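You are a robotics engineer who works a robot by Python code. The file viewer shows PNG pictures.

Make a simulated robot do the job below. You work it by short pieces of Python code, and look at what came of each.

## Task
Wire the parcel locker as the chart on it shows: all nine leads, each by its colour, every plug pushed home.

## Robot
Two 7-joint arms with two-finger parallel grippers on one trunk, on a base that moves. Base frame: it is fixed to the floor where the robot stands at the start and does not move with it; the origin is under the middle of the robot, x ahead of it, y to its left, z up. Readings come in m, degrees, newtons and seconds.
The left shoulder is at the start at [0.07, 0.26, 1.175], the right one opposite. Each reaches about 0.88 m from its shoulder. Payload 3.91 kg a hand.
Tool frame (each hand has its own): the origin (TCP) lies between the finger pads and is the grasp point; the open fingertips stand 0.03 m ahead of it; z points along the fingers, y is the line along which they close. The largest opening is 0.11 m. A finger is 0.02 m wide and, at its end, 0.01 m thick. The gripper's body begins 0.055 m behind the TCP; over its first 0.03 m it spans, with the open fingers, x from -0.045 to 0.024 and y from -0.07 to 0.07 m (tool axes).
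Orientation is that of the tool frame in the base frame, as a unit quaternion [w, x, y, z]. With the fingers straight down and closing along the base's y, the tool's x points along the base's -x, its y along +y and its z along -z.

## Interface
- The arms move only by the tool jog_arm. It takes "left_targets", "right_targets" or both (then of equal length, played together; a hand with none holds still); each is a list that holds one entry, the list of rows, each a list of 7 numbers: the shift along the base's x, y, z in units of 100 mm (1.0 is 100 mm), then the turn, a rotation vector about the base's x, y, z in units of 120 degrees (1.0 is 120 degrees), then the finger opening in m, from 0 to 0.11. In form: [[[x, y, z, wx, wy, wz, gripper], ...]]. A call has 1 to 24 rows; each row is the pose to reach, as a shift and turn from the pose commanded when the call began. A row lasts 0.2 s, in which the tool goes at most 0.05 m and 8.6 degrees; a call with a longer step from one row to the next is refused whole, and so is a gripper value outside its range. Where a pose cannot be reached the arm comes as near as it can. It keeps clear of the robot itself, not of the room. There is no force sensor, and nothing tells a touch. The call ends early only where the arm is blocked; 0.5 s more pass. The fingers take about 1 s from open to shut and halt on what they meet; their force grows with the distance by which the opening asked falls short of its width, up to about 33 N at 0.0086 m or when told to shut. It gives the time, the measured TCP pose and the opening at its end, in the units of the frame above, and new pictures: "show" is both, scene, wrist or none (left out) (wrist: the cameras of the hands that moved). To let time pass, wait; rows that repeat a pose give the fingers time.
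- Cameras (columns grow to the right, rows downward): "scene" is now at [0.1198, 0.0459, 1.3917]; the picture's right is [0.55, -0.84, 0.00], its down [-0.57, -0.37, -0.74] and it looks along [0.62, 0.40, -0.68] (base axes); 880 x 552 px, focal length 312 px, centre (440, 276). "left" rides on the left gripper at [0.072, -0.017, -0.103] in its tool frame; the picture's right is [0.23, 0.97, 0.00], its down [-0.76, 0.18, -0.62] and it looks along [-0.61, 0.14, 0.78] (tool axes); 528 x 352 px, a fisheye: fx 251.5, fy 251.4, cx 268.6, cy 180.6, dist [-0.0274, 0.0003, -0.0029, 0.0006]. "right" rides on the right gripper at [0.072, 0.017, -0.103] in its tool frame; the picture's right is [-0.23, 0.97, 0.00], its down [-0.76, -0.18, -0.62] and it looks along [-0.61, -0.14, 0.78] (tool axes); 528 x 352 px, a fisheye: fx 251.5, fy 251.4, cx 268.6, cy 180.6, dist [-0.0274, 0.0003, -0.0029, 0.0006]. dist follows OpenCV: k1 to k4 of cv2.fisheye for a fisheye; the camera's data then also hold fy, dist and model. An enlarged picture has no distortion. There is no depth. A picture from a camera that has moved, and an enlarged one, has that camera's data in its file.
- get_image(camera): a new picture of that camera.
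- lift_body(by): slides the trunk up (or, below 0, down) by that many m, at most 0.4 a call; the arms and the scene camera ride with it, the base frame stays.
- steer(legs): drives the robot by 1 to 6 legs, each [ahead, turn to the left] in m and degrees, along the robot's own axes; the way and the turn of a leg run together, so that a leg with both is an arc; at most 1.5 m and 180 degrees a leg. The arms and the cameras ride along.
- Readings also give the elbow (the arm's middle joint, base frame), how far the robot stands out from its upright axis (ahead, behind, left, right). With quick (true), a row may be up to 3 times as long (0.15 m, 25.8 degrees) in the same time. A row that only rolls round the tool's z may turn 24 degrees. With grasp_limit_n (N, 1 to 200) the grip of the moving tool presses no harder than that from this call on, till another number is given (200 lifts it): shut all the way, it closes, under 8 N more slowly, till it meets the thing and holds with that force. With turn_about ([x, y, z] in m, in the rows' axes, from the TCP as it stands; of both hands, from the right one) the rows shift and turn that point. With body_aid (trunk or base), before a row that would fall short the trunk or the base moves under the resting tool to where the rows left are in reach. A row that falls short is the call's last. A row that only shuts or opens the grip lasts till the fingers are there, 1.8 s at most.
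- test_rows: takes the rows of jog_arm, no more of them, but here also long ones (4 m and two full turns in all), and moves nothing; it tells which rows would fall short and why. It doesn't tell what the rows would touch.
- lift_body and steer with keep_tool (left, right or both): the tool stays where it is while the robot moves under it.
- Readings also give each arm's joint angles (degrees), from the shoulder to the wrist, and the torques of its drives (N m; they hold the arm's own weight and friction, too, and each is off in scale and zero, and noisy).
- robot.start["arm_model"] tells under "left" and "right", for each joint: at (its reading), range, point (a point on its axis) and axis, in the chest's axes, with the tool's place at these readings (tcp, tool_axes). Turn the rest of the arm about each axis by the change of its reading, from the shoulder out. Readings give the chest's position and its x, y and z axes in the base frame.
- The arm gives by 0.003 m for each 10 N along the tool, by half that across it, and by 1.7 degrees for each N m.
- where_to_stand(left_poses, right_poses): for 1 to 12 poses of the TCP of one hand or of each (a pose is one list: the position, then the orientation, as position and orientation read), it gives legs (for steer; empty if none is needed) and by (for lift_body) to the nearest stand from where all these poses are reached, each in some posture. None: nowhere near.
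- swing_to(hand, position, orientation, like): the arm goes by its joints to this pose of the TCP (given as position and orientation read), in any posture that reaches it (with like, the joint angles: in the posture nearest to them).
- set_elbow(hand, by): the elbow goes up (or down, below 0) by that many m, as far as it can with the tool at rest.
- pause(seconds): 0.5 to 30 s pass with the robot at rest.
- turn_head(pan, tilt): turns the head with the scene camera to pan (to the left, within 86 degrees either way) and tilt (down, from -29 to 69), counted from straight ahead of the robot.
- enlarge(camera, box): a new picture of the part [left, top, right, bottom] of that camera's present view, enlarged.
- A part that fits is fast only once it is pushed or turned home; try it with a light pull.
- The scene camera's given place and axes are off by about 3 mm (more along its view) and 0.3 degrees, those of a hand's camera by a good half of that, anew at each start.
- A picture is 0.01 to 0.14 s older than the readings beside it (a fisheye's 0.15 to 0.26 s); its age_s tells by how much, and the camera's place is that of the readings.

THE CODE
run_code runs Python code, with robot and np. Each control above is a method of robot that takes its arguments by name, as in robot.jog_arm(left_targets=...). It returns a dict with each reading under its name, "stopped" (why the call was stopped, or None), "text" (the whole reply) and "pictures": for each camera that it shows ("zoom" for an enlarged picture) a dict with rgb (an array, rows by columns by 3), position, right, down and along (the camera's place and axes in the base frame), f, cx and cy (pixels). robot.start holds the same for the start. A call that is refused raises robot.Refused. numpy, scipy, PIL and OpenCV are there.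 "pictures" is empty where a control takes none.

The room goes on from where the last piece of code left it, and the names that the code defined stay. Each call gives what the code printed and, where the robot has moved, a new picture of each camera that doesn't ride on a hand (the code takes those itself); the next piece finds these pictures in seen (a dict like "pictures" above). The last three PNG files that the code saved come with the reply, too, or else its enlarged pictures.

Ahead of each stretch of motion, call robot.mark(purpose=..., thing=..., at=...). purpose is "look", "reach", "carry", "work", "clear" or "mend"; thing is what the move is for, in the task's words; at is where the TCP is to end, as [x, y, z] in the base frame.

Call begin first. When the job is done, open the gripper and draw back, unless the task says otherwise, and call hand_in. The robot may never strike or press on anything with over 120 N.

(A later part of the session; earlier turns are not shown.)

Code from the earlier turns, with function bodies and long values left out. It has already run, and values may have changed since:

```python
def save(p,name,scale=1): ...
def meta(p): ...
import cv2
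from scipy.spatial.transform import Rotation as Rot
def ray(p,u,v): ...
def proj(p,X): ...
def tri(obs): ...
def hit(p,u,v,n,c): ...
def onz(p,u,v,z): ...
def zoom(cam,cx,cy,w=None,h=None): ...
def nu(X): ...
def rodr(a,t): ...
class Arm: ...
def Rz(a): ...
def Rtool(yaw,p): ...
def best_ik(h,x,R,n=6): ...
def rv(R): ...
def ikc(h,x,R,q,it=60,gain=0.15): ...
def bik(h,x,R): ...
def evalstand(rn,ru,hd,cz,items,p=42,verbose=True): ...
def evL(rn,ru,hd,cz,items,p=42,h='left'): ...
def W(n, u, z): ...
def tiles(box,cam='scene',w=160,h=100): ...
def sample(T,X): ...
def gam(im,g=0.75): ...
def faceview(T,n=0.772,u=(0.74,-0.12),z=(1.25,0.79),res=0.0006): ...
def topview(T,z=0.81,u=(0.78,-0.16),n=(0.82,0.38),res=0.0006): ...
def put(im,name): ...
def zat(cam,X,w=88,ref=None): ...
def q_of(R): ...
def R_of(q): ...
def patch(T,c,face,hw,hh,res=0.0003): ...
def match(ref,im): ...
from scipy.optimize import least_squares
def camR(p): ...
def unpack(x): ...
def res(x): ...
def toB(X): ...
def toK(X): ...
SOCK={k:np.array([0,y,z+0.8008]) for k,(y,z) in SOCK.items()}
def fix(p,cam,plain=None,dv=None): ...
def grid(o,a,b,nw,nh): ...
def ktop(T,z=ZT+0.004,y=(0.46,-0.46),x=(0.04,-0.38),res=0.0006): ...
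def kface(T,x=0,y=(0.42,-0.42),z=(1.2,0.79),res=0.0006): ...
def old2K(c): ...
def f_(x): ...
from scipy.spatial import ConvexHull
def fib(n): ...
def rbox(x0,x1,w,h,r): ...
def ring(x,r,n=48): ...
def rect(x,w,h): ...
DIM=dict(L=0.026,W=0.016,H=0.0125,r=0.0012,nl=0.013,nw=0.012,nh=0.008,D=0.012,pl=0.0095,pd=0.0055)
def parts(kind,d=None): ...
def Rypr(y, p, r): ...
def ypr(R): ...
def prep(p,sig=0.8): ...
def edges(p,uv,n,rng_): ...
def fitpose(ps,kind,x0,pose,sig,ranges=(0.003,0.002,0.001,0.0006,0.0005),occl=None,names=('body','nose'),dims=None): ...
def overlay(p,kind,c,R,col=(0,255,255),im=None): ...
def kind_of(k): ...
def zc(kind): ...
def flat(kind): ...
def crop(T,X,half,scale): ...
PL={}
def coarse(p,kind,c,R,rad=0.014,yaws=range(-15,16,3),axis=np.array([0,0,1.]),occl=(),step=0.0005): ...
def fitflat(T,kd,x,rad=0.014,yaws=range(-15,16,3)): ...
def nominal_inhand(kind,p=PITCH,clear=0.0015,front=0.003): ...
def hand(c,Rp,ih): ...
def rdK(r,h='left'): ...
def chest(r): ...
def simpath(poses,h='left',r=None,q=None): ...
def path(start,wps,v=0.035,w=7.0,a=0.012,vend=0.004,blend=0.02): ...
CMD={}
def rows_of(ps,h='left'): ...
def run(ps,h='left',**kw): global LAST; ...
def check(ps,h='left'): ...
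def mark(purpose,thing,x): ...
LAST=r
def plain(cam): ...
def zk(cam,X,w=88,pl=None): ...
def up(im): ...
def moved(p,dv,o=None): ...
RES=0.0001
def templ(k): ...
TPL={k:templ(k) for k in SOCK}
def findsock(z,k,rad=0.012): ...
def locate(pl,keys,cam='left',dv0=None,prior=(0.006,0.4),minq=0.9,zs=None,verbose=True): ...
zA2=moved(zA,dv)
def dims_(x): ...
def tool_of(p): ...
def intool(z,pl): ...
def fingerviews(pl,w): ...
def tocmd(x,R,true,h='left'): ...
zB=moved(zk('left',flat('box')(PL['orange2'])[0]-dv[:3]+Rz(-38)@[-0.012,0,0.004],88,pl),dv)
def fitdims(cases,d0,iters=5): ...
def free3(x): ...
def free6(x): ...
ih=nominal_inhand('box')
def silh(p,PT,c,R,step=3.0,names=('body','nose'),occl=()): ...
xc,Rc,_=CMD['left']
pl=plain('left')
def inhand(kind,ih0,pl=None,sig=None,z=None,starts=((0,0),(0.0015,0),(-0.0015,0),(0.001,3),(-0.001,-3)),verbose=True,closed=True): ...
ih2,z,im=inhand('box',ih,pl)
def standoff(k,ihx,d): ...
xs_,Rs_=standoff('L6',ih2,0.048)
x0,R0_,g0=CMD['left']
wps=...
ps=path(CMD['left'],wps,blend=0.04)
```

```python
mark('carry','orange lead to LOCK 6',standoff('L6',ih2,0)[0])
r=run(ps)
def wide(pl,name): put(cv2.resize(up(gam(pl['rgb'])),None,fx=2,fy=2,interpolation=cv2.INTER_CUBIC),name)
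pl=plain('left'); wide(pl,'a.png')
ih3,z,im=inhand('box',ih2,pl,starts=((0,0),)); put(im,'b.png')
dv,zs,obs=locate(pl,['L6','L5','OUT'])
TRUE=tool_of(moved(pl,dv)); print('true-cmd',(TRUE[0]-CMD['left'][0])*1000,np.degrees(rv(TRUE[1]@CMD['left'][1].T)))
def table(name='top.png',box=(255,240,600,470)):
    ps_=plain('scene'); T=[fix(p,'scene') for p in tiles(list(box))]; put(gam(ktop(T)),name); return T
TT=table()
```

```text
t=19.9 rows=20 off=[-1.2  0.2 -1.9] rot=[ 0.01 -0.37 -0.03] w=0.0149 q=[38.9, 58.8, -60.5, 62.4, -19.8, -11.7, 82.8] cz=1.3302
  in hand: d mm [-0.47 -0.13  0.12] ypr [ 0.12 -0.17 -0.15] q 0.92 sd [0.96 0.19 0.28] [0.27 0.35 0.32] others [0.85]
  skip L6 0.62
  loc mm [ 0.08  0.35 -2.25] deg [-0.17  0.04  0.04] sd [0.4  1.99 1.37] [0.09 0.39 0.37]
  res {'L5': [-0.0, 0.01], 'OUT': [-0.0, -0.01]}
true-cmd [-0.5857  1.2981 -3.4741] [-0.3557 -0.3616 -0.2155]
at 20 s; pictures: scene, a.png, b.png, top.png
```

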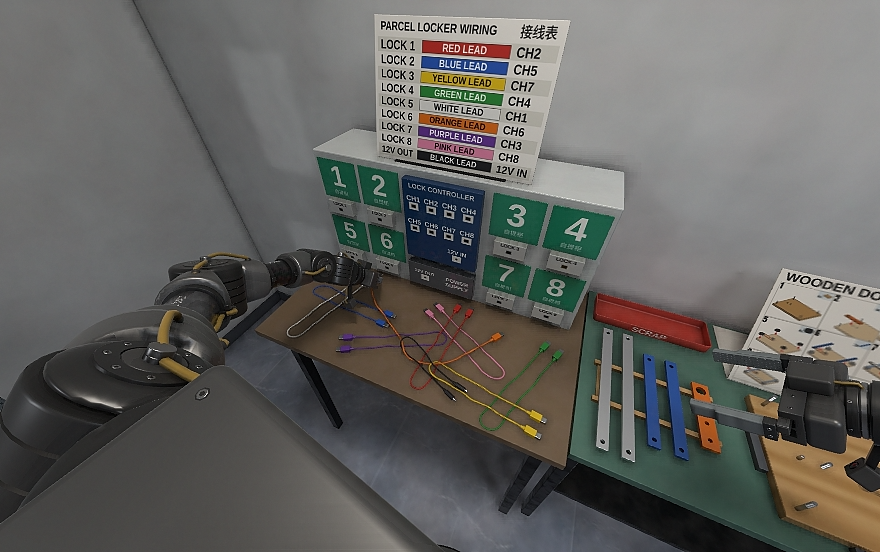

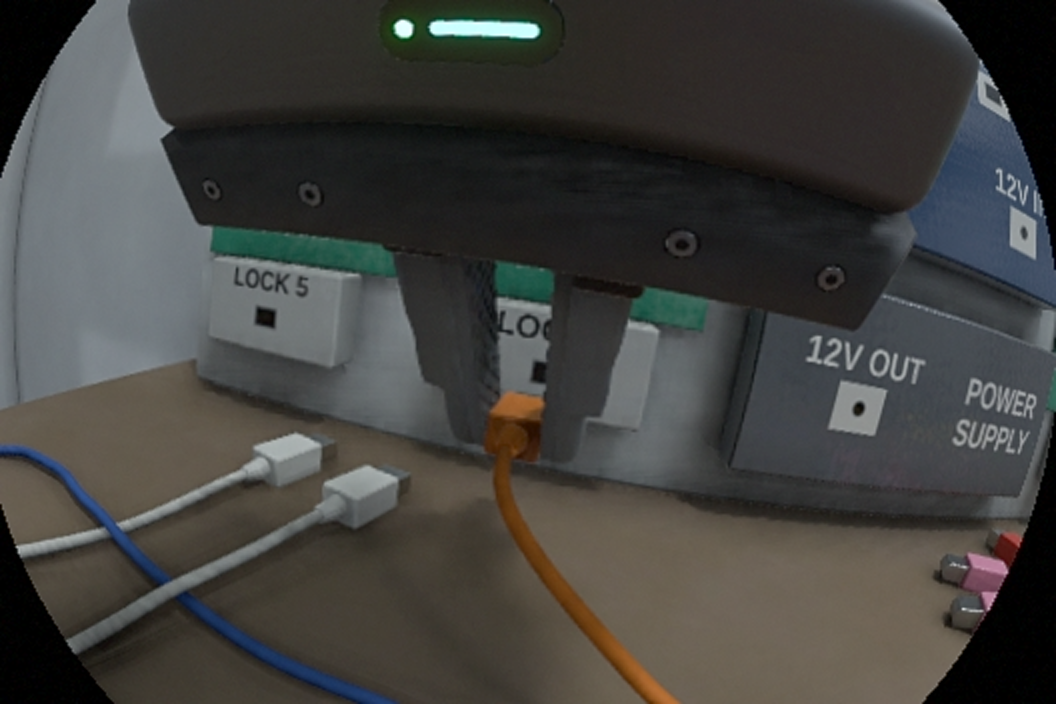

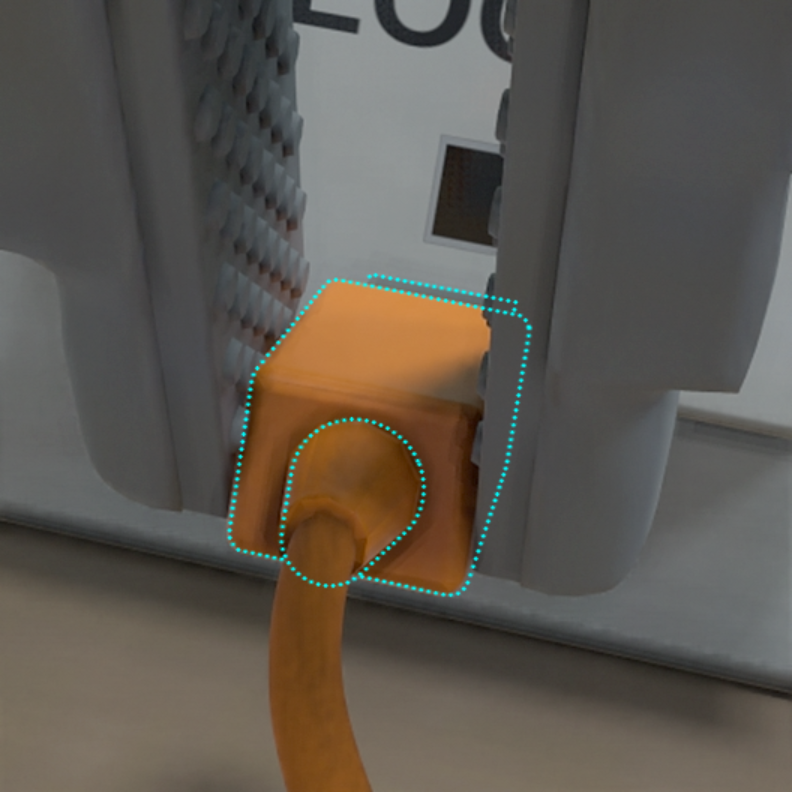

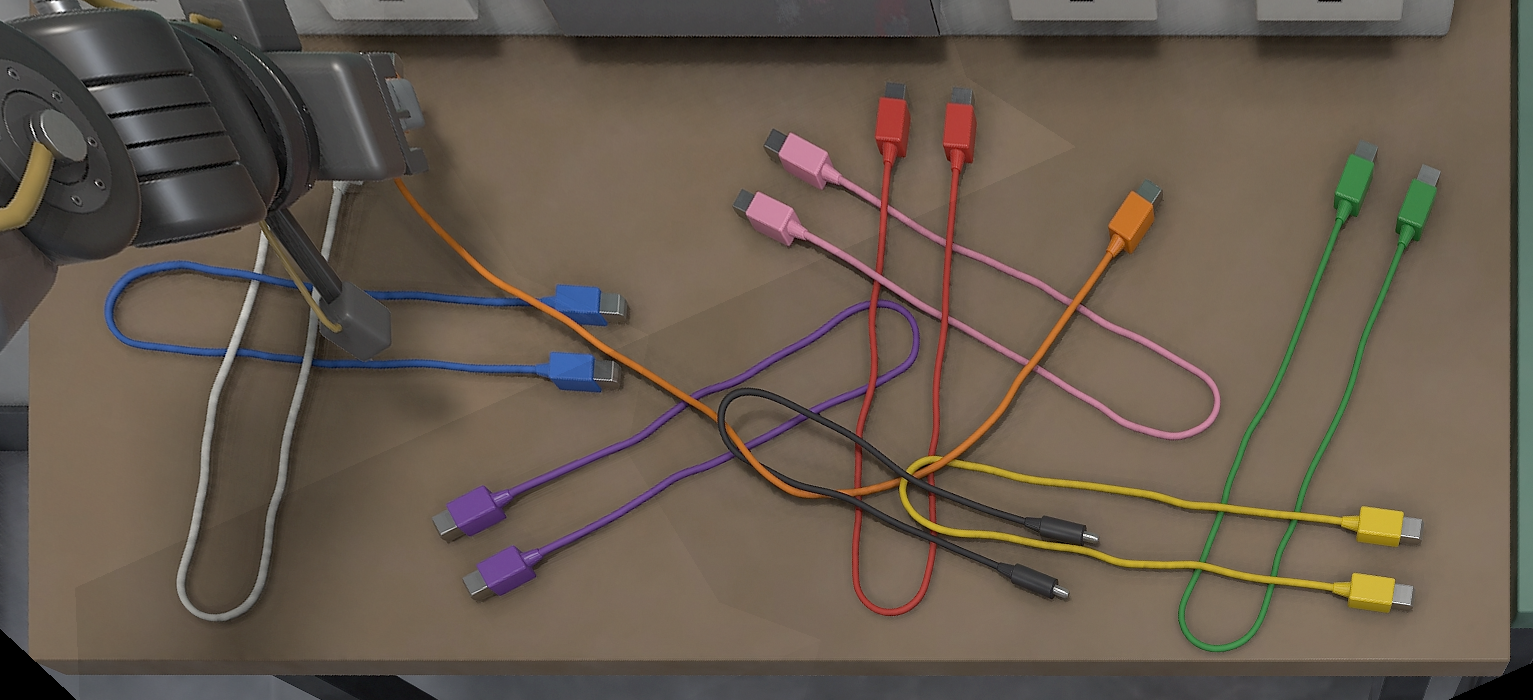

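```python
def hand_hulls(z,tool,kind=None,ihx=None,w=0.0149):
    x,R=tool; o=[]
    for s in (1,-1):
        pts=np.array([[a*0.0108,s*(w/2+b),c] for a in(-1,1) for b in(-0.001,0.02) for c in(-0.05,0.031)])
        o.append(ConvexHull(proj(z,x+pts@R.T)))
    if kind:
        v=np.vstack(list(parts(kind).values())); o.append(ConvexHull(proj(z,x+(ihx[0]+v@ihx[1].T)@R.T)))
    return o
def findsock(z,k,rad=0.010,hulls=()):
    t=TPL[k]; m=int(rad/RES); hw=t.shape[1]//2+m; hh=t.shape[0]//2+m; c=SOCK[k]
    G=grid([0,c[1]+hw*RES,c[2]+hh*RES],[0,-RES,0],[0,0,-RES],2*hw+1,2*hh+1)
    im=sample([z],G); g=im.astype(np.float32).mean(2); M=(im.sum(2)>0)
    uv=proj(z,G)
    for h in hulls: M&=(uv@h.equations[:,:2].T+h.equations[:,2]).max(-1)>3
    M=M.astype(np.float32); g=(g-g.mean())/50; cc=lambda a,b:cv2.matchTemplate(a,b,cv2.TM_CCORR); one=np.ones_like(t)
    n=np.maximum(cc(M,one),1); sg=cc(g*M,one); st=cc(M,t)
    vt=cc(M,t*t)-st*st/n; vg=cc(g*g*M,one)-sg*sg/n
    R=(cc(g*M,t)-sg*st/n)/np.sqrt(np.maximum(vt*vg,1e-6)); R[(n<0.22*t.size)|(vt<0.012*t.size)]=0
    _,mx,_,(x,y)=cv2.minMaxLoc(R)
    if not(0<x<R.shape[1]-1 and 0<y<R.shape[0]-1): return c,0,im
    dx=x-m+(R[y,x-1]-R[y,x+1])/(2*(R[y,x-1]+R[y,x+1]-2*R[y,x])); dy=y-m+(R[y-1,x]-R[y+1,x])/(2*(R[y-1,x]+R[y+1,x]-2*R[y,x]))
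    vis=gam(im).copy(); vis[M==0]//=2; a,b=(65,45) if k[0] in 'LC' else (32,32)
    cv2.rectangle(vis,(int(hw+dx-a),int(hh+dy-b)),(int(hw+dx+a),int(hh+dy+b)),(0,255,255),1)
    return c+np.array([0,-dx,-dy])*RES,mx,vis
def locate(pl,keys,cam='left',dv0=None,prior=(0.005,0.25),minq=0.88,zs=None,verbose=True,held=None,w=0.0149):
    dv0=np.zeros(6) if dv0 is None else dv0; obs=[]; zs={} if zs is None else zs; global SOCKIM; SOCKIM=[]
    for k in keys:
        if k not in zs:
            u,v=proj(moved(pl,dv0),SOCK[k])
            if cam=='left' and not(8<u<520 and 4<v<300): continue
            zs[k]=zk(cam,SOCK[k]-dv0[:3],88 if cam!='scene' else 146,pl)
        z=moved(zs[k],dv0); hl=[]
        if cam=='left' and abs(proj(pl,SOCK[k])[0]-268)<110: hl=hand_hulls(z,tool_of(moved(pl,dv0)),*(held or (None,None)),w=w)
        X,mx,im=findsock(z,k,hulls=hl); SOCKIM.append(cv2.resize(im,(390,350)))
        if mx>minq:
            d=X-z['position']; d=Rot.from_rotvec(-dv0[3:]).apply(d); obs.append((k,d/np.linalg.norm(d),mx))
        elif verbose: print('  skip',k,round(mx,2))
    def f(dv):
        D=Rot.from_rotvec(dv[3:]).as_matrix(); o=pl['position']+dv[:3]; r=[]
        for k,d,_ in obs:
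            d=D@d; s=np.linalg.norm(SOCK[k]-o)*0.0005+0.00008
            if k==keys[0] and held: s/=3
            r+=list(np.cross(SOCK[k]-o,d)/s)
        return np.r_[r,(dv[:3]-dv0[:3])/prior[0],dv[3:]/np.radians(prior[1])]
    so=least_squares(f,dv0,x_scale=0.001); dv=so.x; sd=np.sqrt(np.diag(np.linalg.inv(so.jac.T@so.jac)))
    if verbose:
        D=Rot.from_rotvec(dv[3:]).as_matrix(); o=pl['position']+dv[:3]
        print('  loc mm',(dv[:3]*1000).round(2),'deg',np.degrees(dv[3:]).round(2),'sd',(sd[:3]*1000).round(2),np.degrees(sd[3:]).round(2))
        print('  res',{k:(((o-(D@d)*o[0]/(D@d)[0])-SOCK[k])[1:]*1000).round(2).tolist()+[round(mx,2)] for k,d,mx in obs})
    return dv,zs,obs
dv,zs,obs=locate(pl,['L6','L5','OUT','IN'],zs=zs,held=('box',ih3)); put(np.hstack(SOCKIM),'a.png')
TRUE=tool_of(moved(pl,dv))
def plugpose(tool,ihx): return tool[0]+tool[1]@ihx[0],tool[1]@ihx[1]
c,R=plugpose(TRUE,ih3); print('plug - socket mm',(c-SOCK['L6'])*1000,'ypr',ypr(R))
pr=plain('right'); dvr,zr,_=locate(pr,['L3','L4','L7','L8','C4','C1','IN','OUT','C8'],cam='right')
z=moved(zk('right',SOCK['L6']-[0.025,0,0],70,pr),dvr); put(cv2.resize(up(overlay(z,'box',c,R)),None,fx=1.6,fy=1.6,interpolation=cv2.INTER_CUBIC),'b.png')
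```

```text
loc mm [-0.02  0.58 -2.62] deg [-0.16  0.04 -0.01] sd [0.22 0.33 0.69] [0.04 0.19 0.09]
  res {'L6': [-0.0, 0.07, 0.99], 'L5': [0.08, -0.35, 0.99], 'OUT': [-0.05, -0.46, 0.99], 'IN': [0.03, 0.07, 0.98]}
plug - socket mm [-49.0228   1.0462  -3.5394] ypr [-0.1398  0.1848 -0.4999]
  loc mm [ 2.1   1.2  -1.59] deg [ 0.16 -0.04 -0.09] sd [1.09 0.58 0.96] [0.06 0.09 0.08]
  res {'L3': [-0.16, -0.01, 0.99], 'L4': [0.12, -0.02, 1.0], 'L7': [-0.09, 0.19, 0.98], 'L8': [0.05, 0.09, 0.99], 'C4': [0.02, 0.23, 0.99], 'C1': [-0.09, 0.32, 0.98], 'IN': [0.12, -0.65, 0.98], 'OUT': [0.27, -0.38, 0.97], 'C8': [-0.18, 0.1, 0.98]}
at 20 s; pictures: a.png, b.png
```

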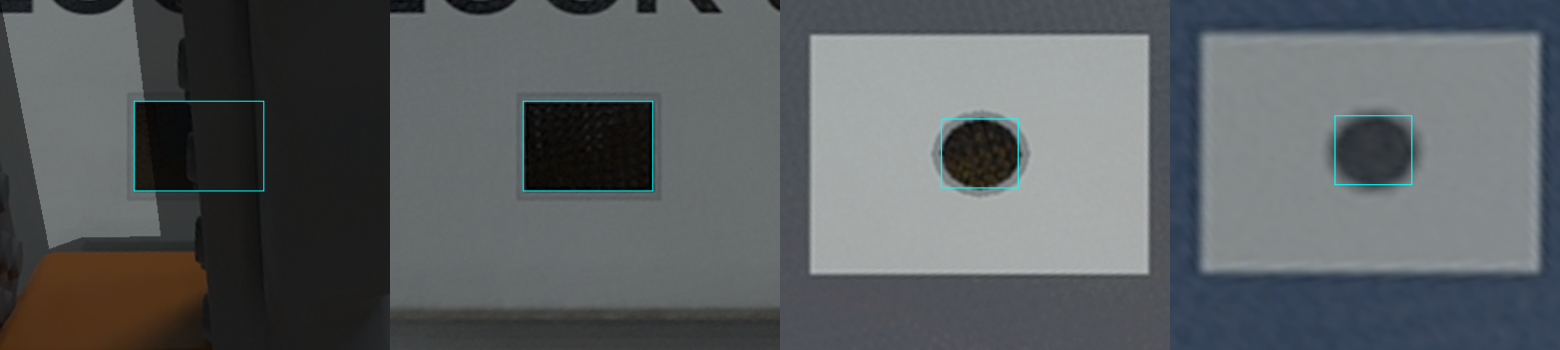

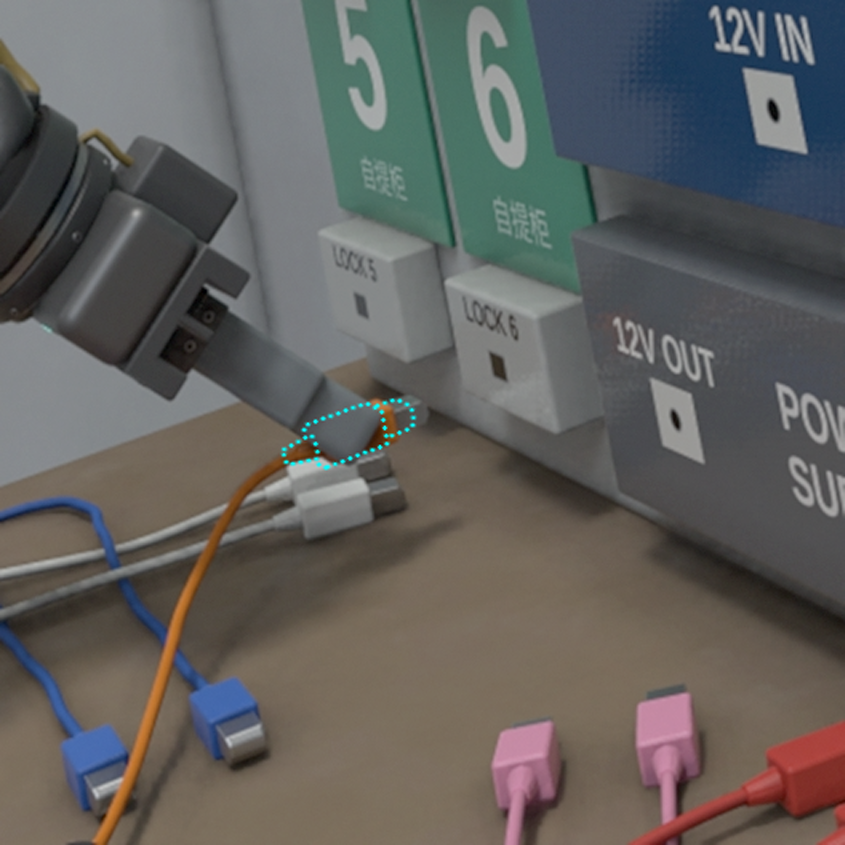

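```python
def drawpts(im,p,P,col,closed=True):
    uv=((proj(p,np.array(P))-0.5)*16).astype(np.int32); cv2.polylines(im,[uv],closed,col,1,cv2.LINE_AA,4)
def sideview(z,tool,kind,ihx,k,half=(110,70),scale=5,w=0.0149):
    c,R=plugpose(tool,ihx); q=crop([z],(c+SOCK[k])/2-[0.012,0,0],half,scale); im=overlay(q,kind,c,R)
    x,Rt=tool
    drawpts(im,q,[x+Rt@[a,-w/2-0.0007,b] for a,b in((0.0098,0),(0.0098,0.03),(-0.0098,0.03),(-0.0098,0))],(255,0,255),False)
    a,b=(0.0065,0.0045) if k[0] in 'LC' else (0.0032,0.0032)
    drawpts(im,q,[SOCK[k]+[0,s*a,t*b] for s,t in((1,1),(1,-1),(-1,-1),(-1,1))],(0,255,0))
    return up(im)
put(sideview(z,TRUE,'box',ih3,'L6'),'a.png')
```

```text
at 20 s; pictures: a.png
```

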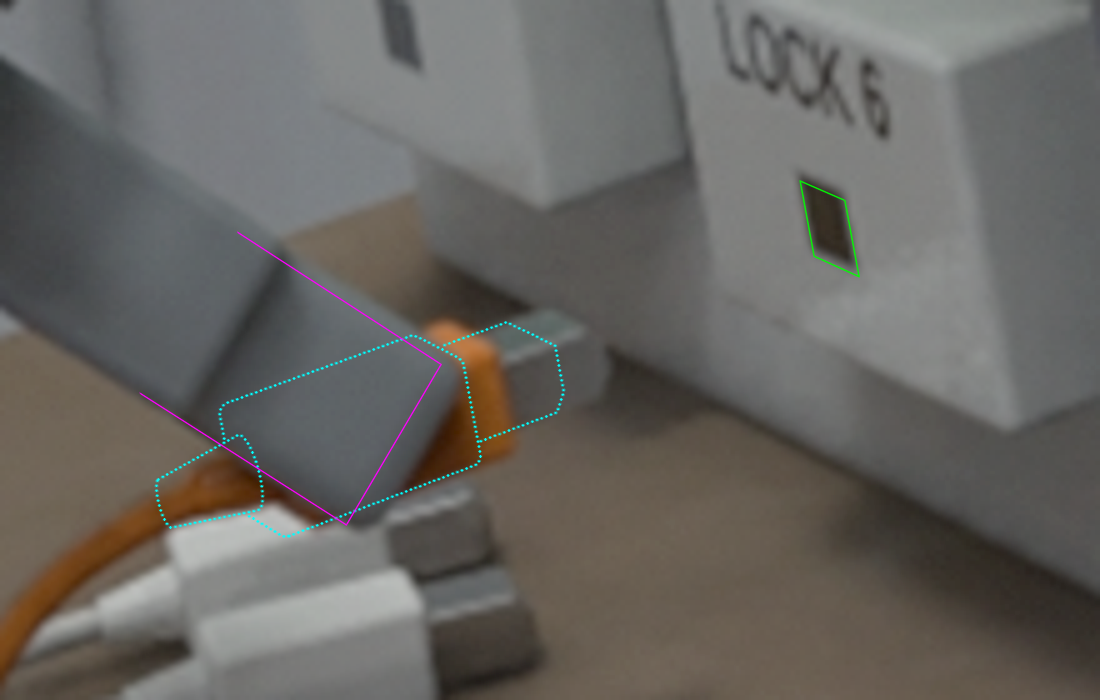

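```python
psn=plain('scene'); dvs,zss,_=locate(psn,['L1','L2','L3','L4','L7','L8','C4','C1','IN','OUT','C8'],cam='scene')
DIM.update(L=0.026,W=0.016,H=0.013,nl=0.012,nw=0.012,nh=0.0085)
ims=[]; ST={}
for k in ('green1','green2','red2','pink1','pink2','yellow1'):
    c=flat('box')(PL[k])[0]
    za=moved(zk('scene',c,146,psn),dvs); zb=moved(zk('right',c,88,pr),dvr)
    xa,q,_=fitflat([za],'box',PL[k],rad=0.006,yaws=range(-4,5,2)); xb,q,_=fitflat([zb],'box',PL[k],rad=0.008,yaws=range(-4,5,2))
    X,e=tri([(za,*proj(za,flat('box')(xa)[0])),(zb,*proj(zb,flat('box')(xb)[0]))])
    x,q,sd=fitpose([za,zb],'box',[*X,xa[2]],free3,[0.005,0.005,0.005,5],ranges=(0.001,0.0006,0.0006)); print(k,x,round(q,2),np.round(e,5)); ST[k]=(x,za,zb)
    ims.append(np.vstack([cv2.resize(overlay(crop([z_],x[:3]+Rz(x[3])@[-0.01,0,0],int(0.03*z_['f']/np.linalg.norm(x[:3]-z_['position'])),2),'box',*free3(x)),(260,260)) for z_ in (za,zb)]))
put(np.hstack(ims),'a.png')
```

```text
loc mm [ 0.8  -0.71 -2.85] deg [-0.01 -0.08  0.04] sd [1.57 1.54 1.46] [0.07 0.12 0.09]
  res {'L1': [-0.15, 0.23, 0.99], 'L2': [-0.07, 0.25, 0.99], 'L3': [0.02, -0.09, 0.99], 'L4': [0.04, 0.12, 0.99], 'L7': [0.01, 0.32, 0.99], 'L8': [0.04, -0.02, 0.99], 'C4': [0.06, 0.12, 0.99], 'C1': [0.02, 0.12, 0.99], 'IN': [0.0, -0.75, 0.99], 'OUT': [-0.08, -0.53, 0.99], 'C8': [0.03, 0.14, 0.99]}
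green1 [ -0.0588  -0.357    0.8046 -21.472 ] 0.91 [0.0001 0.0001]
green2 [ -0.0733  -0.3942   0.8043 -21.4133] 0.88 [0.0001 0.0001]
red2 [-0.0272 -0.118   0.8052 -5.5294] 0.92 [0.0002 0.0002]
pink1 [-0.0864  0.0054  0.8053 63.3965] 0.67 [0.0001 0.0001]
pink2 [-0.0512 -0.0134  0.8053 62.6399] 0.83 [0.0002 0.0002]
yellow1 [ -0.2815  -0.3805   0.8026 -98.5375] 0.08 [0.0052 0.0052]
at 20 s; pictures: a.png
```

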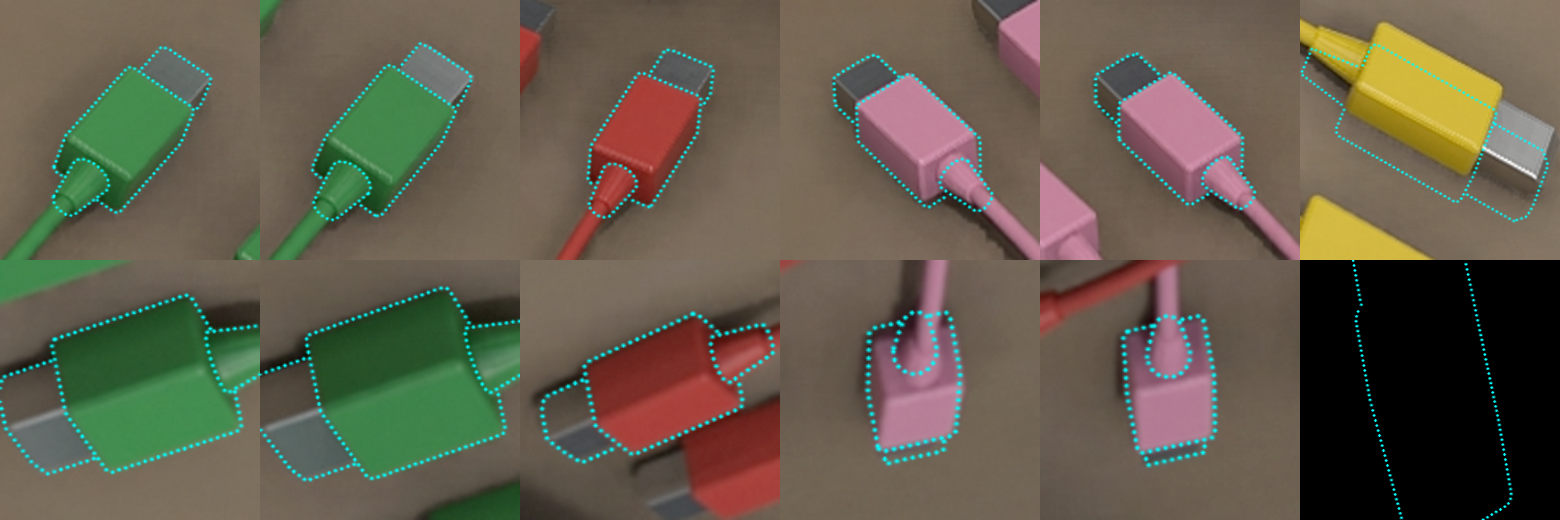

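```python
ZT=0.7985; SOCK['IN'][2]-=0.0009; SOCK['OUT'][2]-=0.0006
cs=[]
for k in ('green1','green2','red2','pink2'):
    x,za,zb=ST[k]; cs+=[(za,x[[0,1,3]]),(zb,x[[0,1,3]])]
d,xs=fitdims(cs[1::2],DIM,4); print('right',{k:round(float(v)*1000,2) for k,v in d.items()})
d,xs=fitdims(cs[0::2],DIM,4); print('scene',{k:round(float(v)*1000,2) for k,v in d.items()})
d,xs=fitdims([(zA2,[-0.1204,-0.2684,-38.3]),(zA2,[-0.0902,-0.2386,-39])],DIM); print('left',{k:round(float(v)*1000,2) for k,v in d.items()},xs)
zin=intool(zk('left',tool_of(pl)[0]+tool_of(pl)[1]@(ih3[0]+ih3[1]@[-0.012,0,0.003]),88,pl),pl)
cam=zin['position']; ihs=(cam+(ih3[0]-cam)*1.03,ih3[1])
ih4,_,im=inhand('box',ihs,z=zin,sig=(0.004,0.001,0.003,0.4,4,0.4)); put(im,'b.png')
dv,zs,obs=locate(pl,['L6','L5','OUT','IN'],zs=zs,held=('box',ih4)); TRUE=tool_of(moved(pl,dv))
c,R=plugpose(TRUE,ih4); print('plug - socket mm',(c-SOCK['L6'])*1000,'ypr',ypr(R))
put(sideview(z,TRUE,'box',ih4,'L6'),'a.png')
```

```text
right {'L': 25.49, 'W': 15.35, 'H': 13.02, 'r': 1.2, 'nl': 12.86, 'nw': 15.11, 'nh': 5.25, 'D': 12.0, 'pl': 9.5, 'pd': 5.5}
scene {'L': 25.38, 'W': 15.66, 'H': 12.96, 'r': 1.2, 'nl': 11.54, 'nw': 11.12, 'nh': 10.64, 'D': 12.0, 'pl': 9.5, 'pd': 5.5}
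left {'L': 25.38, 'W': 15.67, 'H': 12.78, 'r': 1.2, 'nl': 12.43, 'nw': 11.53, 'nh': 8.18, 'D': 12.0, 'pl': 9.5, 'pd': 5.5} [array([ -0.1203,  -0.2683, -38.2934]), array([ -0.0899,  -0.2388, -38.9918])]
  in hand: d mm [ 2.29  0.33 -0.59] ypr [-0.11  0.46 -0.09] q 0.93 sd [1.01 0.21 0.29] [0.26 0.35 0.31] others [0.89, 0.89, 0.89, 0.88, 0.88]
  loc mm [ 0.11  0.39 -2.66] deg [-0.01  0.06  0.02] sd [0.22 0.33 0.69] [0.04 0.19 0.08]
  res {'L6': [-0.01, 0.02, 0.99], 'L5': [0.05, -0.05, 0.99], 'OUT': [0.04, -0.27, 0.99], 'IN': [0.02, 0.17, 0.98]}
plug - socket mm [-42.0537   1.7985  -5.5766] ypr [-0.2225  0.6259 -0.4383]
at 20 s; pictures: b.png, a.png
```

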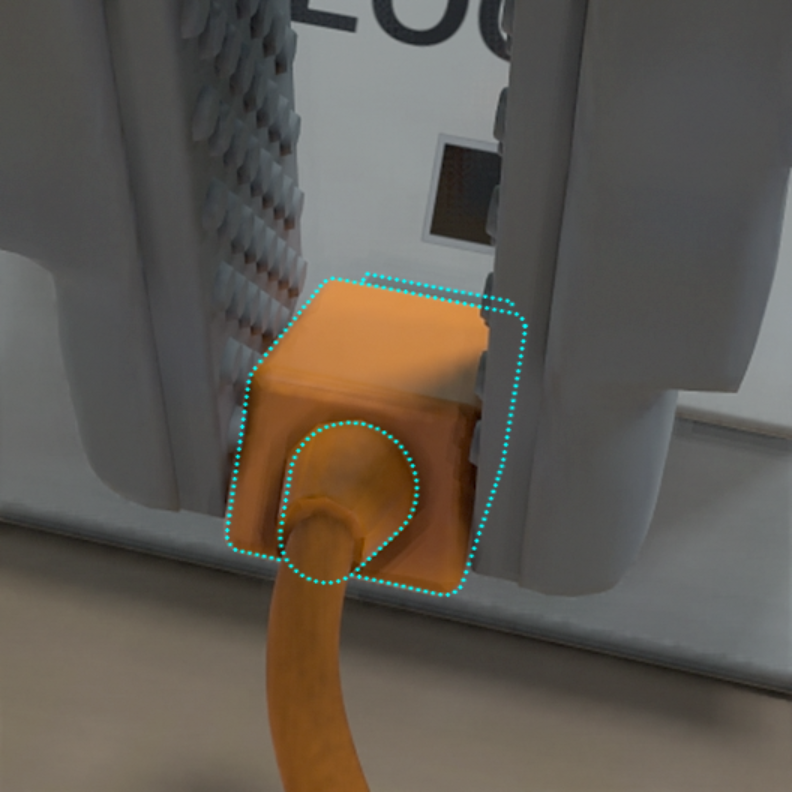

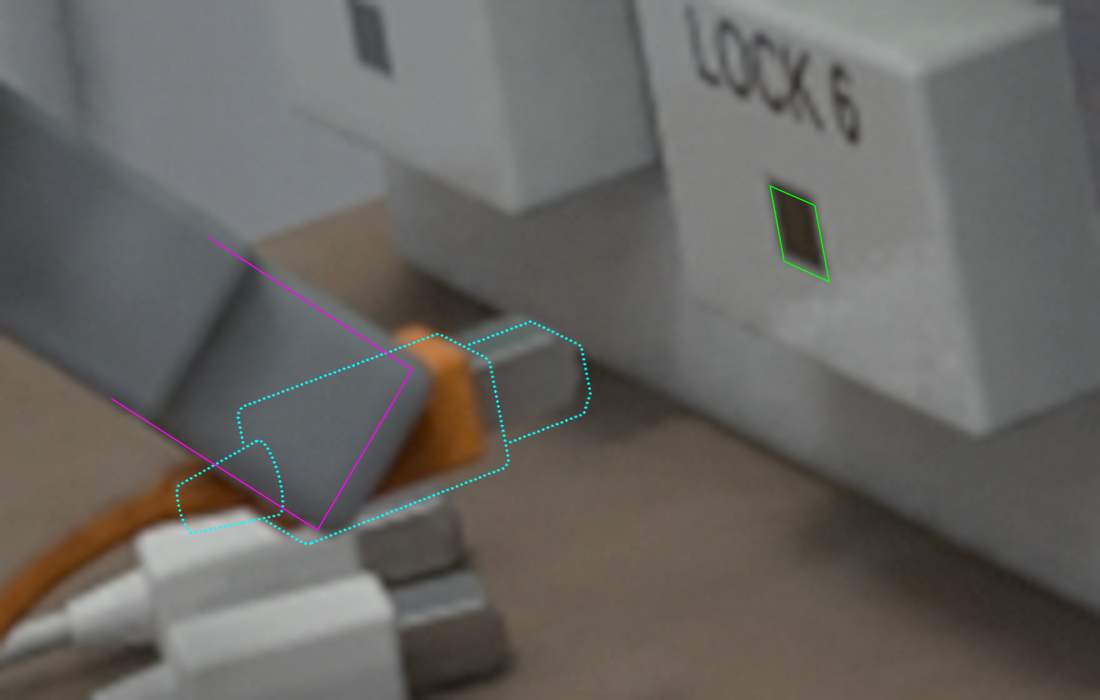

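```python
def rms(p,kind,c,R,names=('body',)):
    sc=p['f']/np.linalg.norm(c-p['position']); pts,n,lab=silh(p,parts(kind),c,R,step=2,names=names); s,w=edges(p,proj(p,c+pts@R.T),n,3)
    return float(np.sqrt((np.minimum(s**2,2.25)*w).sum()/w.sum()))
for L,Wd,H in ((0.026,0.016,0.013),(0.0254,0.0157,0.0128),(0.025,0.016,0.013)):
  for r_ in (0.0012,0.0015,0.0018,0.0021):
    DIM.update(L=L,W=Wd,H=H,r=r_); s=''
    for p,x0 in ((zB,[-0.1195,-0.2685,0.8045,-38.8]),(zA2,[-0.120,-0.2685,0.805,-38.4])):
        x,q,sd=fitpose([p],'box',x0,free3,[0.01,0.01,0.01,5],ranges=(0.001,0.0005,0.0004,0.0003),names=('body',)); s+=f' | {x.round(4)} rms {rms(p,"box",*free3(x)):.2f}'
    print(L,Wd,H,r_,s)
```

```text
0.026 0.016 0.013 0.0012  | [ -0.1173  -0.2697   0.803  -38.9263] rms 0.43 | [ -0.1171  -0.2705   0.8014 -38.347 ] rms 0.33
0.026 0.016 0.013 0.0015  | [ -0.1184  -0.2689   0.8038 -38.7742] rms 0.31 | [ -0.1181  -0.2698   0.8026 -38.2523] rms 0.35
0.026 0.016 0.013 0.0018  | [ -0.1196  -0.2682   0.8045 -38.6352] rms 0.29 | [ -0.1191  -0.2691   0.8038 -38.1034] rms 0.51
0.026 0.016 0.013 0.0021  | [ -0.1208  -0.2674   0.8053 -38.4863] rms 0.43 | [ -0.1199  -0.2685   0.8049 -38.0212] rms 0.72
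0.0254 0.0157 0.0128 0.0012  | [ -0.1201  -0.268    0.8047 -38.9346] rms 0.42 | [ -0.12    -0.2685   0.8046 -38.3235] rms 0.32
0.0254 0.0157 0.0128 0.0015  | [ -0.1212  -0.2672   0.8054 -38.7896] rms 0.28 | [ -0.121   -0.2678   0.8057 -38.2482] rms 0.40
0.0254 0.0157 0.0128 0.0018  | [ -0.1224  -0.2665   0.8062 -38.6362] rms 0.29 | [ -0.122   -0.2671   0.8069 -38.0943] rms 0.58
0.0254 0.0157 0.0128 0.0021  | [ -0.1237  -0.2657   0.807  -38.4869] rms 0.45 | [ -0.1226  -0.2666   0.8078 -37.9833] rms 0.79
0.025 0.016 0.013 0.0012  | [ -0.1188  -0.2687   0.8038 -38.9418] rms 0.51 | [ -0.1191  -0.2691   0.8034 -38.1936] rms 0.73
0.025 0.016 0.013 0.0015  | [ -0.1199  -0.268    0.8045 -38.7787] rms 0.52 | [ -0.1195  -0.2688   0.804  -38.1499] rms 0.78
0.025 0.016 0.013 0.0018  | [ -0.1211  -0.2672   0.8053 -38.5587] rms 0.60 | [ -0.1188  -0.2693   0.8036 -38.3591] rms 0.63
0.025 0.016 0.013 0.0021  | [ -0.1224  -0.2664   0.8061 -38.335 ] rms 0.71 | [ -0.1187  -0.2694   0.8037 -38.4533] rms 0.55
at 20 s; pictures: none, as the robot has not moved
```

```python
DIM.update(L=0.026,W=0.016,H=0.013,r=0.0015,nl=0.0125,nw=0.0118,nh=0.0084); ZT=0.798
CT=np.array([0.0728,-0.0173,-0.104]); ih=nominal_inhand('box')
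zin=intool(zk('left',tool_of(pl)[0]+tool_of(pl)[1]@(ih[0]+ih[1]@[-0.012,0,0.005]),88,pl),pl)
ih5,_,im=inhand('box',(ih[0]+ih[1]@[0.001,0,0.002],ih[1]),z=zin,sig=(0.0005,0.001,0.003,0.4,4,0.4))
dv,zs,obs=locate(pl,['L6','L5','OUT','IN'],zs=zs,held=('box',ih5)); TRUE=tool_of(moved(pl,dv))
c,R=plugpose(TRUE,ih5); print('plug - socket mm',(c-SOCK['L6'])*1000,'ypr',ypr(R))
put(sideview(z,TRUE,'box',ih5,'L6'),'a.png'); put(im,'b.png')
```

```text
in hand: d mm [ 0.15 -0.48 -0.32] ypr [ 0.52 -1.22 -0.25] q 0.9 sd [0.46 0.13 0.15] [0.26 0.22 0.32] others [0.82, 0.81, 0.81, 0.81, 0.81]
  loc mm [ 0.11  0.39 -2.66] deg [-0.01  0.06  0.02] sd [0.22 0.33 0.69] [0.04 0.19 0.08]
  res {'L6': [-0.01, 0.02, 0.99], 'L5': [0.05, -0.05, 0.99], 'OUT': [0.04, -0.27, 0.99], 'IN': [0.02, 0.17, 0.98]}
plug - socket mm [-44.7126   1.4469  -4.8604] ypr [-0.085  -0.0482 -0.3924]
at 20 s; pictures: a.png, b.png
```

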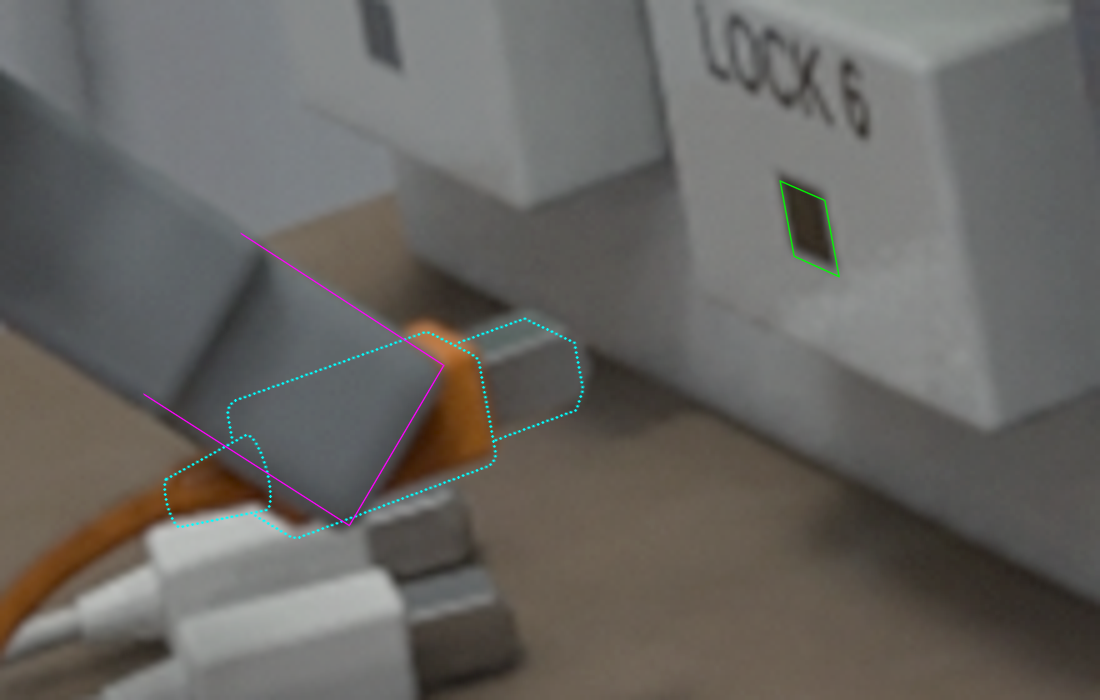

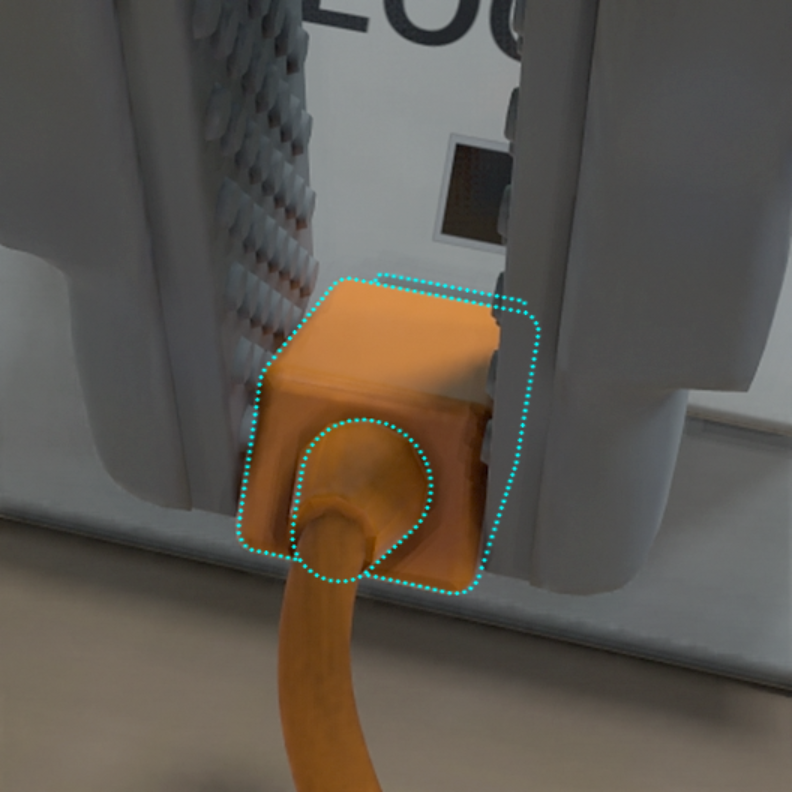

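```python
DIM['nl']=0.013
IH=(ih5[0]+ih5[1]@[0,0,0.0002],ih5[1])
def aim(k,d,dy=0,dz=0): return tocmd(*hand(SOCK[k]+[-d,dy,dz],np.eye(3),IH),TRUE)
xc,Rc=aim('L6',0.017)
r=run(path(CMD['left'],[(xc,Rc,0.0)],v=0.012,a=0.007,vend=0.003))
def measure(k,keys,kind='box',side=True,dv0=None,refit=True):
    global pl,TRUE,IH,dv
    pl=plain('left'); ims=[]
    if refit:
        IH2,_,im=inhand(kind,IH,pl,sig=(0.0003,0.0006,0.002,0.3,2,0.3),starts=((0,0),)); ims.append(im)
    else: IH2=IH
    dv,zs,obs=locate(pl,keys,held=(kind,IH2),dv0=dv0,w=LAST['left_gripper_width']); TRUE=tool_of(moved(pl,dv))
    c,R=plugpose(TRUE,IH2); print('true-cmd',((TRUE[0]-CMD['left'][0])*1000).round(2),np.degrees(rv(TRUE[1]@CMD['left'][1].T)).round(2))
    print('PLUG - SOCKET mm',((c-SOCK[k])*1000).round(2),'ypr',ypr(R).round(2),'torques',LAST['left_joint torques'])
    if side:
        pr=plain('right'); z=zk('right',SOCK[k]-[0.02,0,0],70,pr)
        dvr,_,_=locate(pr,RKEYS,cam='right',verbose=False); z=moved(z,dvr)
        sc=z['f']/np.linalg.norm(c-z['position']); hw=int(0.045*sc)
        ims.append(sideview(z,TRUE,kind,IH2,k,half=(hw,hw),scale=396/hw,w=LAST['left_gripper_width']))
    if ims: put(np.hstack([cv2.resize(i,(792,792)) for i in ims]),'m.png')
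    return IH2
RKEYS=['L4','L8','C4','C1','OUT']
IH2=measure('L6',['L5','OUT','IN'])
```

```text
t=21.3 rows=5 off=[ 0.6 -0.2 -0.4] rot=[ 0.04 -0.1  -0.21] w=0.0149 q=[43.6, 54.9, -60.6, 54.9, -22.9, -10.0, 79.9] cz=1.3302
  in hand: d mm [ 0.02 -0.02 -0.34] ypr [ 0.18 -0.03  0.  ] q 0.9 sd [0.29 0.1  0.09] [0.22 0.19 0.26] others [0.82]
  loc mm [ 0.41  0.59 -2.47] deg [-0.1   0.02  0.03] sd [0.28 1.23 0.75] [0.07 0.25 0.23]
  res {'L5': [-0.0, 0.0, 0.99], 'OUT': [-0.0, -0.01, 0.99]}
true-cmd [ 3.05  1.23 -2.74] [-0.18 -0.05 -0.21]
PLUG - SOCKET mm [-16.06  -0.41   1.66] ypr [ 0.2  -0.32  0.02] torques [19.89, 10.68, 4.88, 1.43, 1.2, 0.17, -0.12]
at 22 s; pictures: scene, m.png
```

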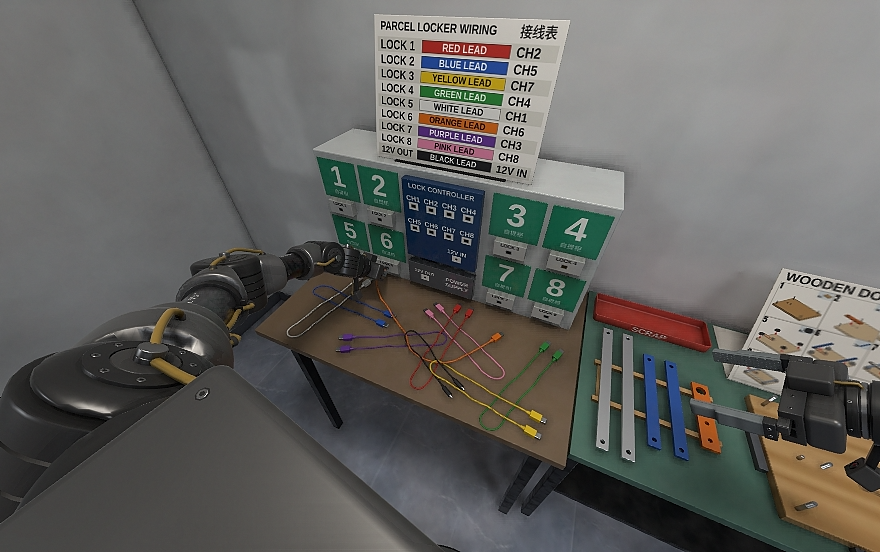

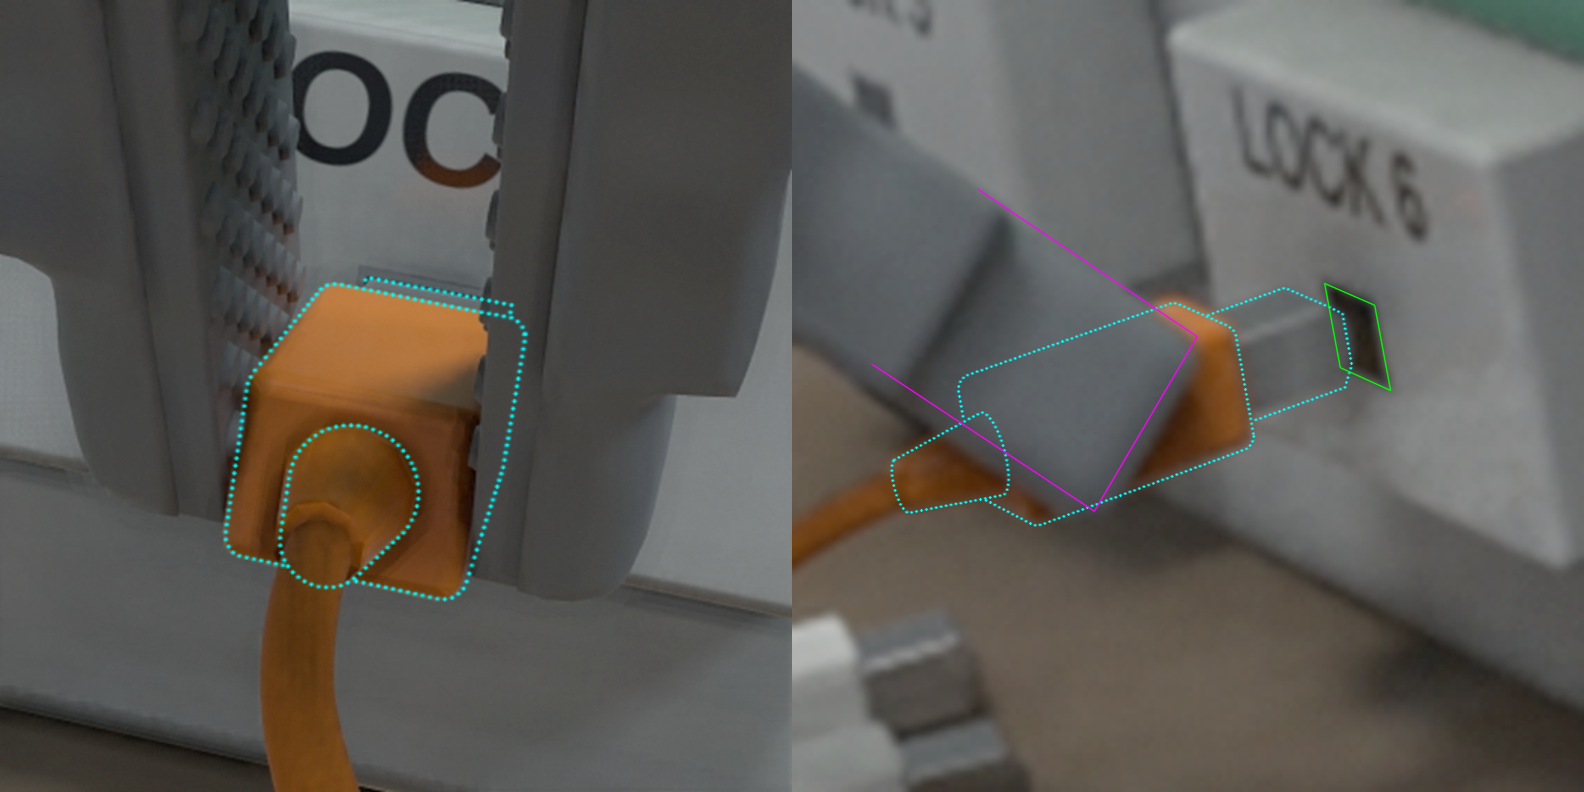

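```python
mark('work','orange plug into LOCK 6',standoff('L6',IH,0)[0])
xc,Rc=aim('L6',0.0140)
r=run(path(CMD['left'],[(xc,Rc,0.0)],v=0.003,a=0.002,vend=0.001))
IH2=measure('L6',['L5','OUT','IN'])
```

```text
t=22.7 rows=3 off=[-1.3 -0.4  1.3] rot=[ 0.06  0.18 -0.18] w=0.0149 q=[43.9, 54.4, -60.7, 53.7, -22.8, -9.5, 79.4] cz=1.3302
  in hand: d mm [ 0.03 -0.18  0.92] ypr [-0.41  3.06  0.  ] q 0.79 sd [0.29 0.11 0.1 ] [0.24 0.22 0.27] others [0.66]
  loc mm [ 0.94  0.14 -2.54] deg [-0.06  0.02  0.02] sd [0.27 1.23 0.74] [0.07 0.25 0.24]
  res {'L5': [0.0, 0.0, 0.99], 'OUT': [-0.0, -0.01, 0.99]}
true-cmd [ 3.03  2.34 -2.19] [-0.14  0.21 -0.3 ]
PLUG - SOCKET mm [-14.08   0.91   1.33] ypr [-0.5   2.81  0.04] torques [20.64, 10.26, 4.69, 1.5, 1.11, 0.15, -0.12]
at 23 s; pictures: scene, m.png
```

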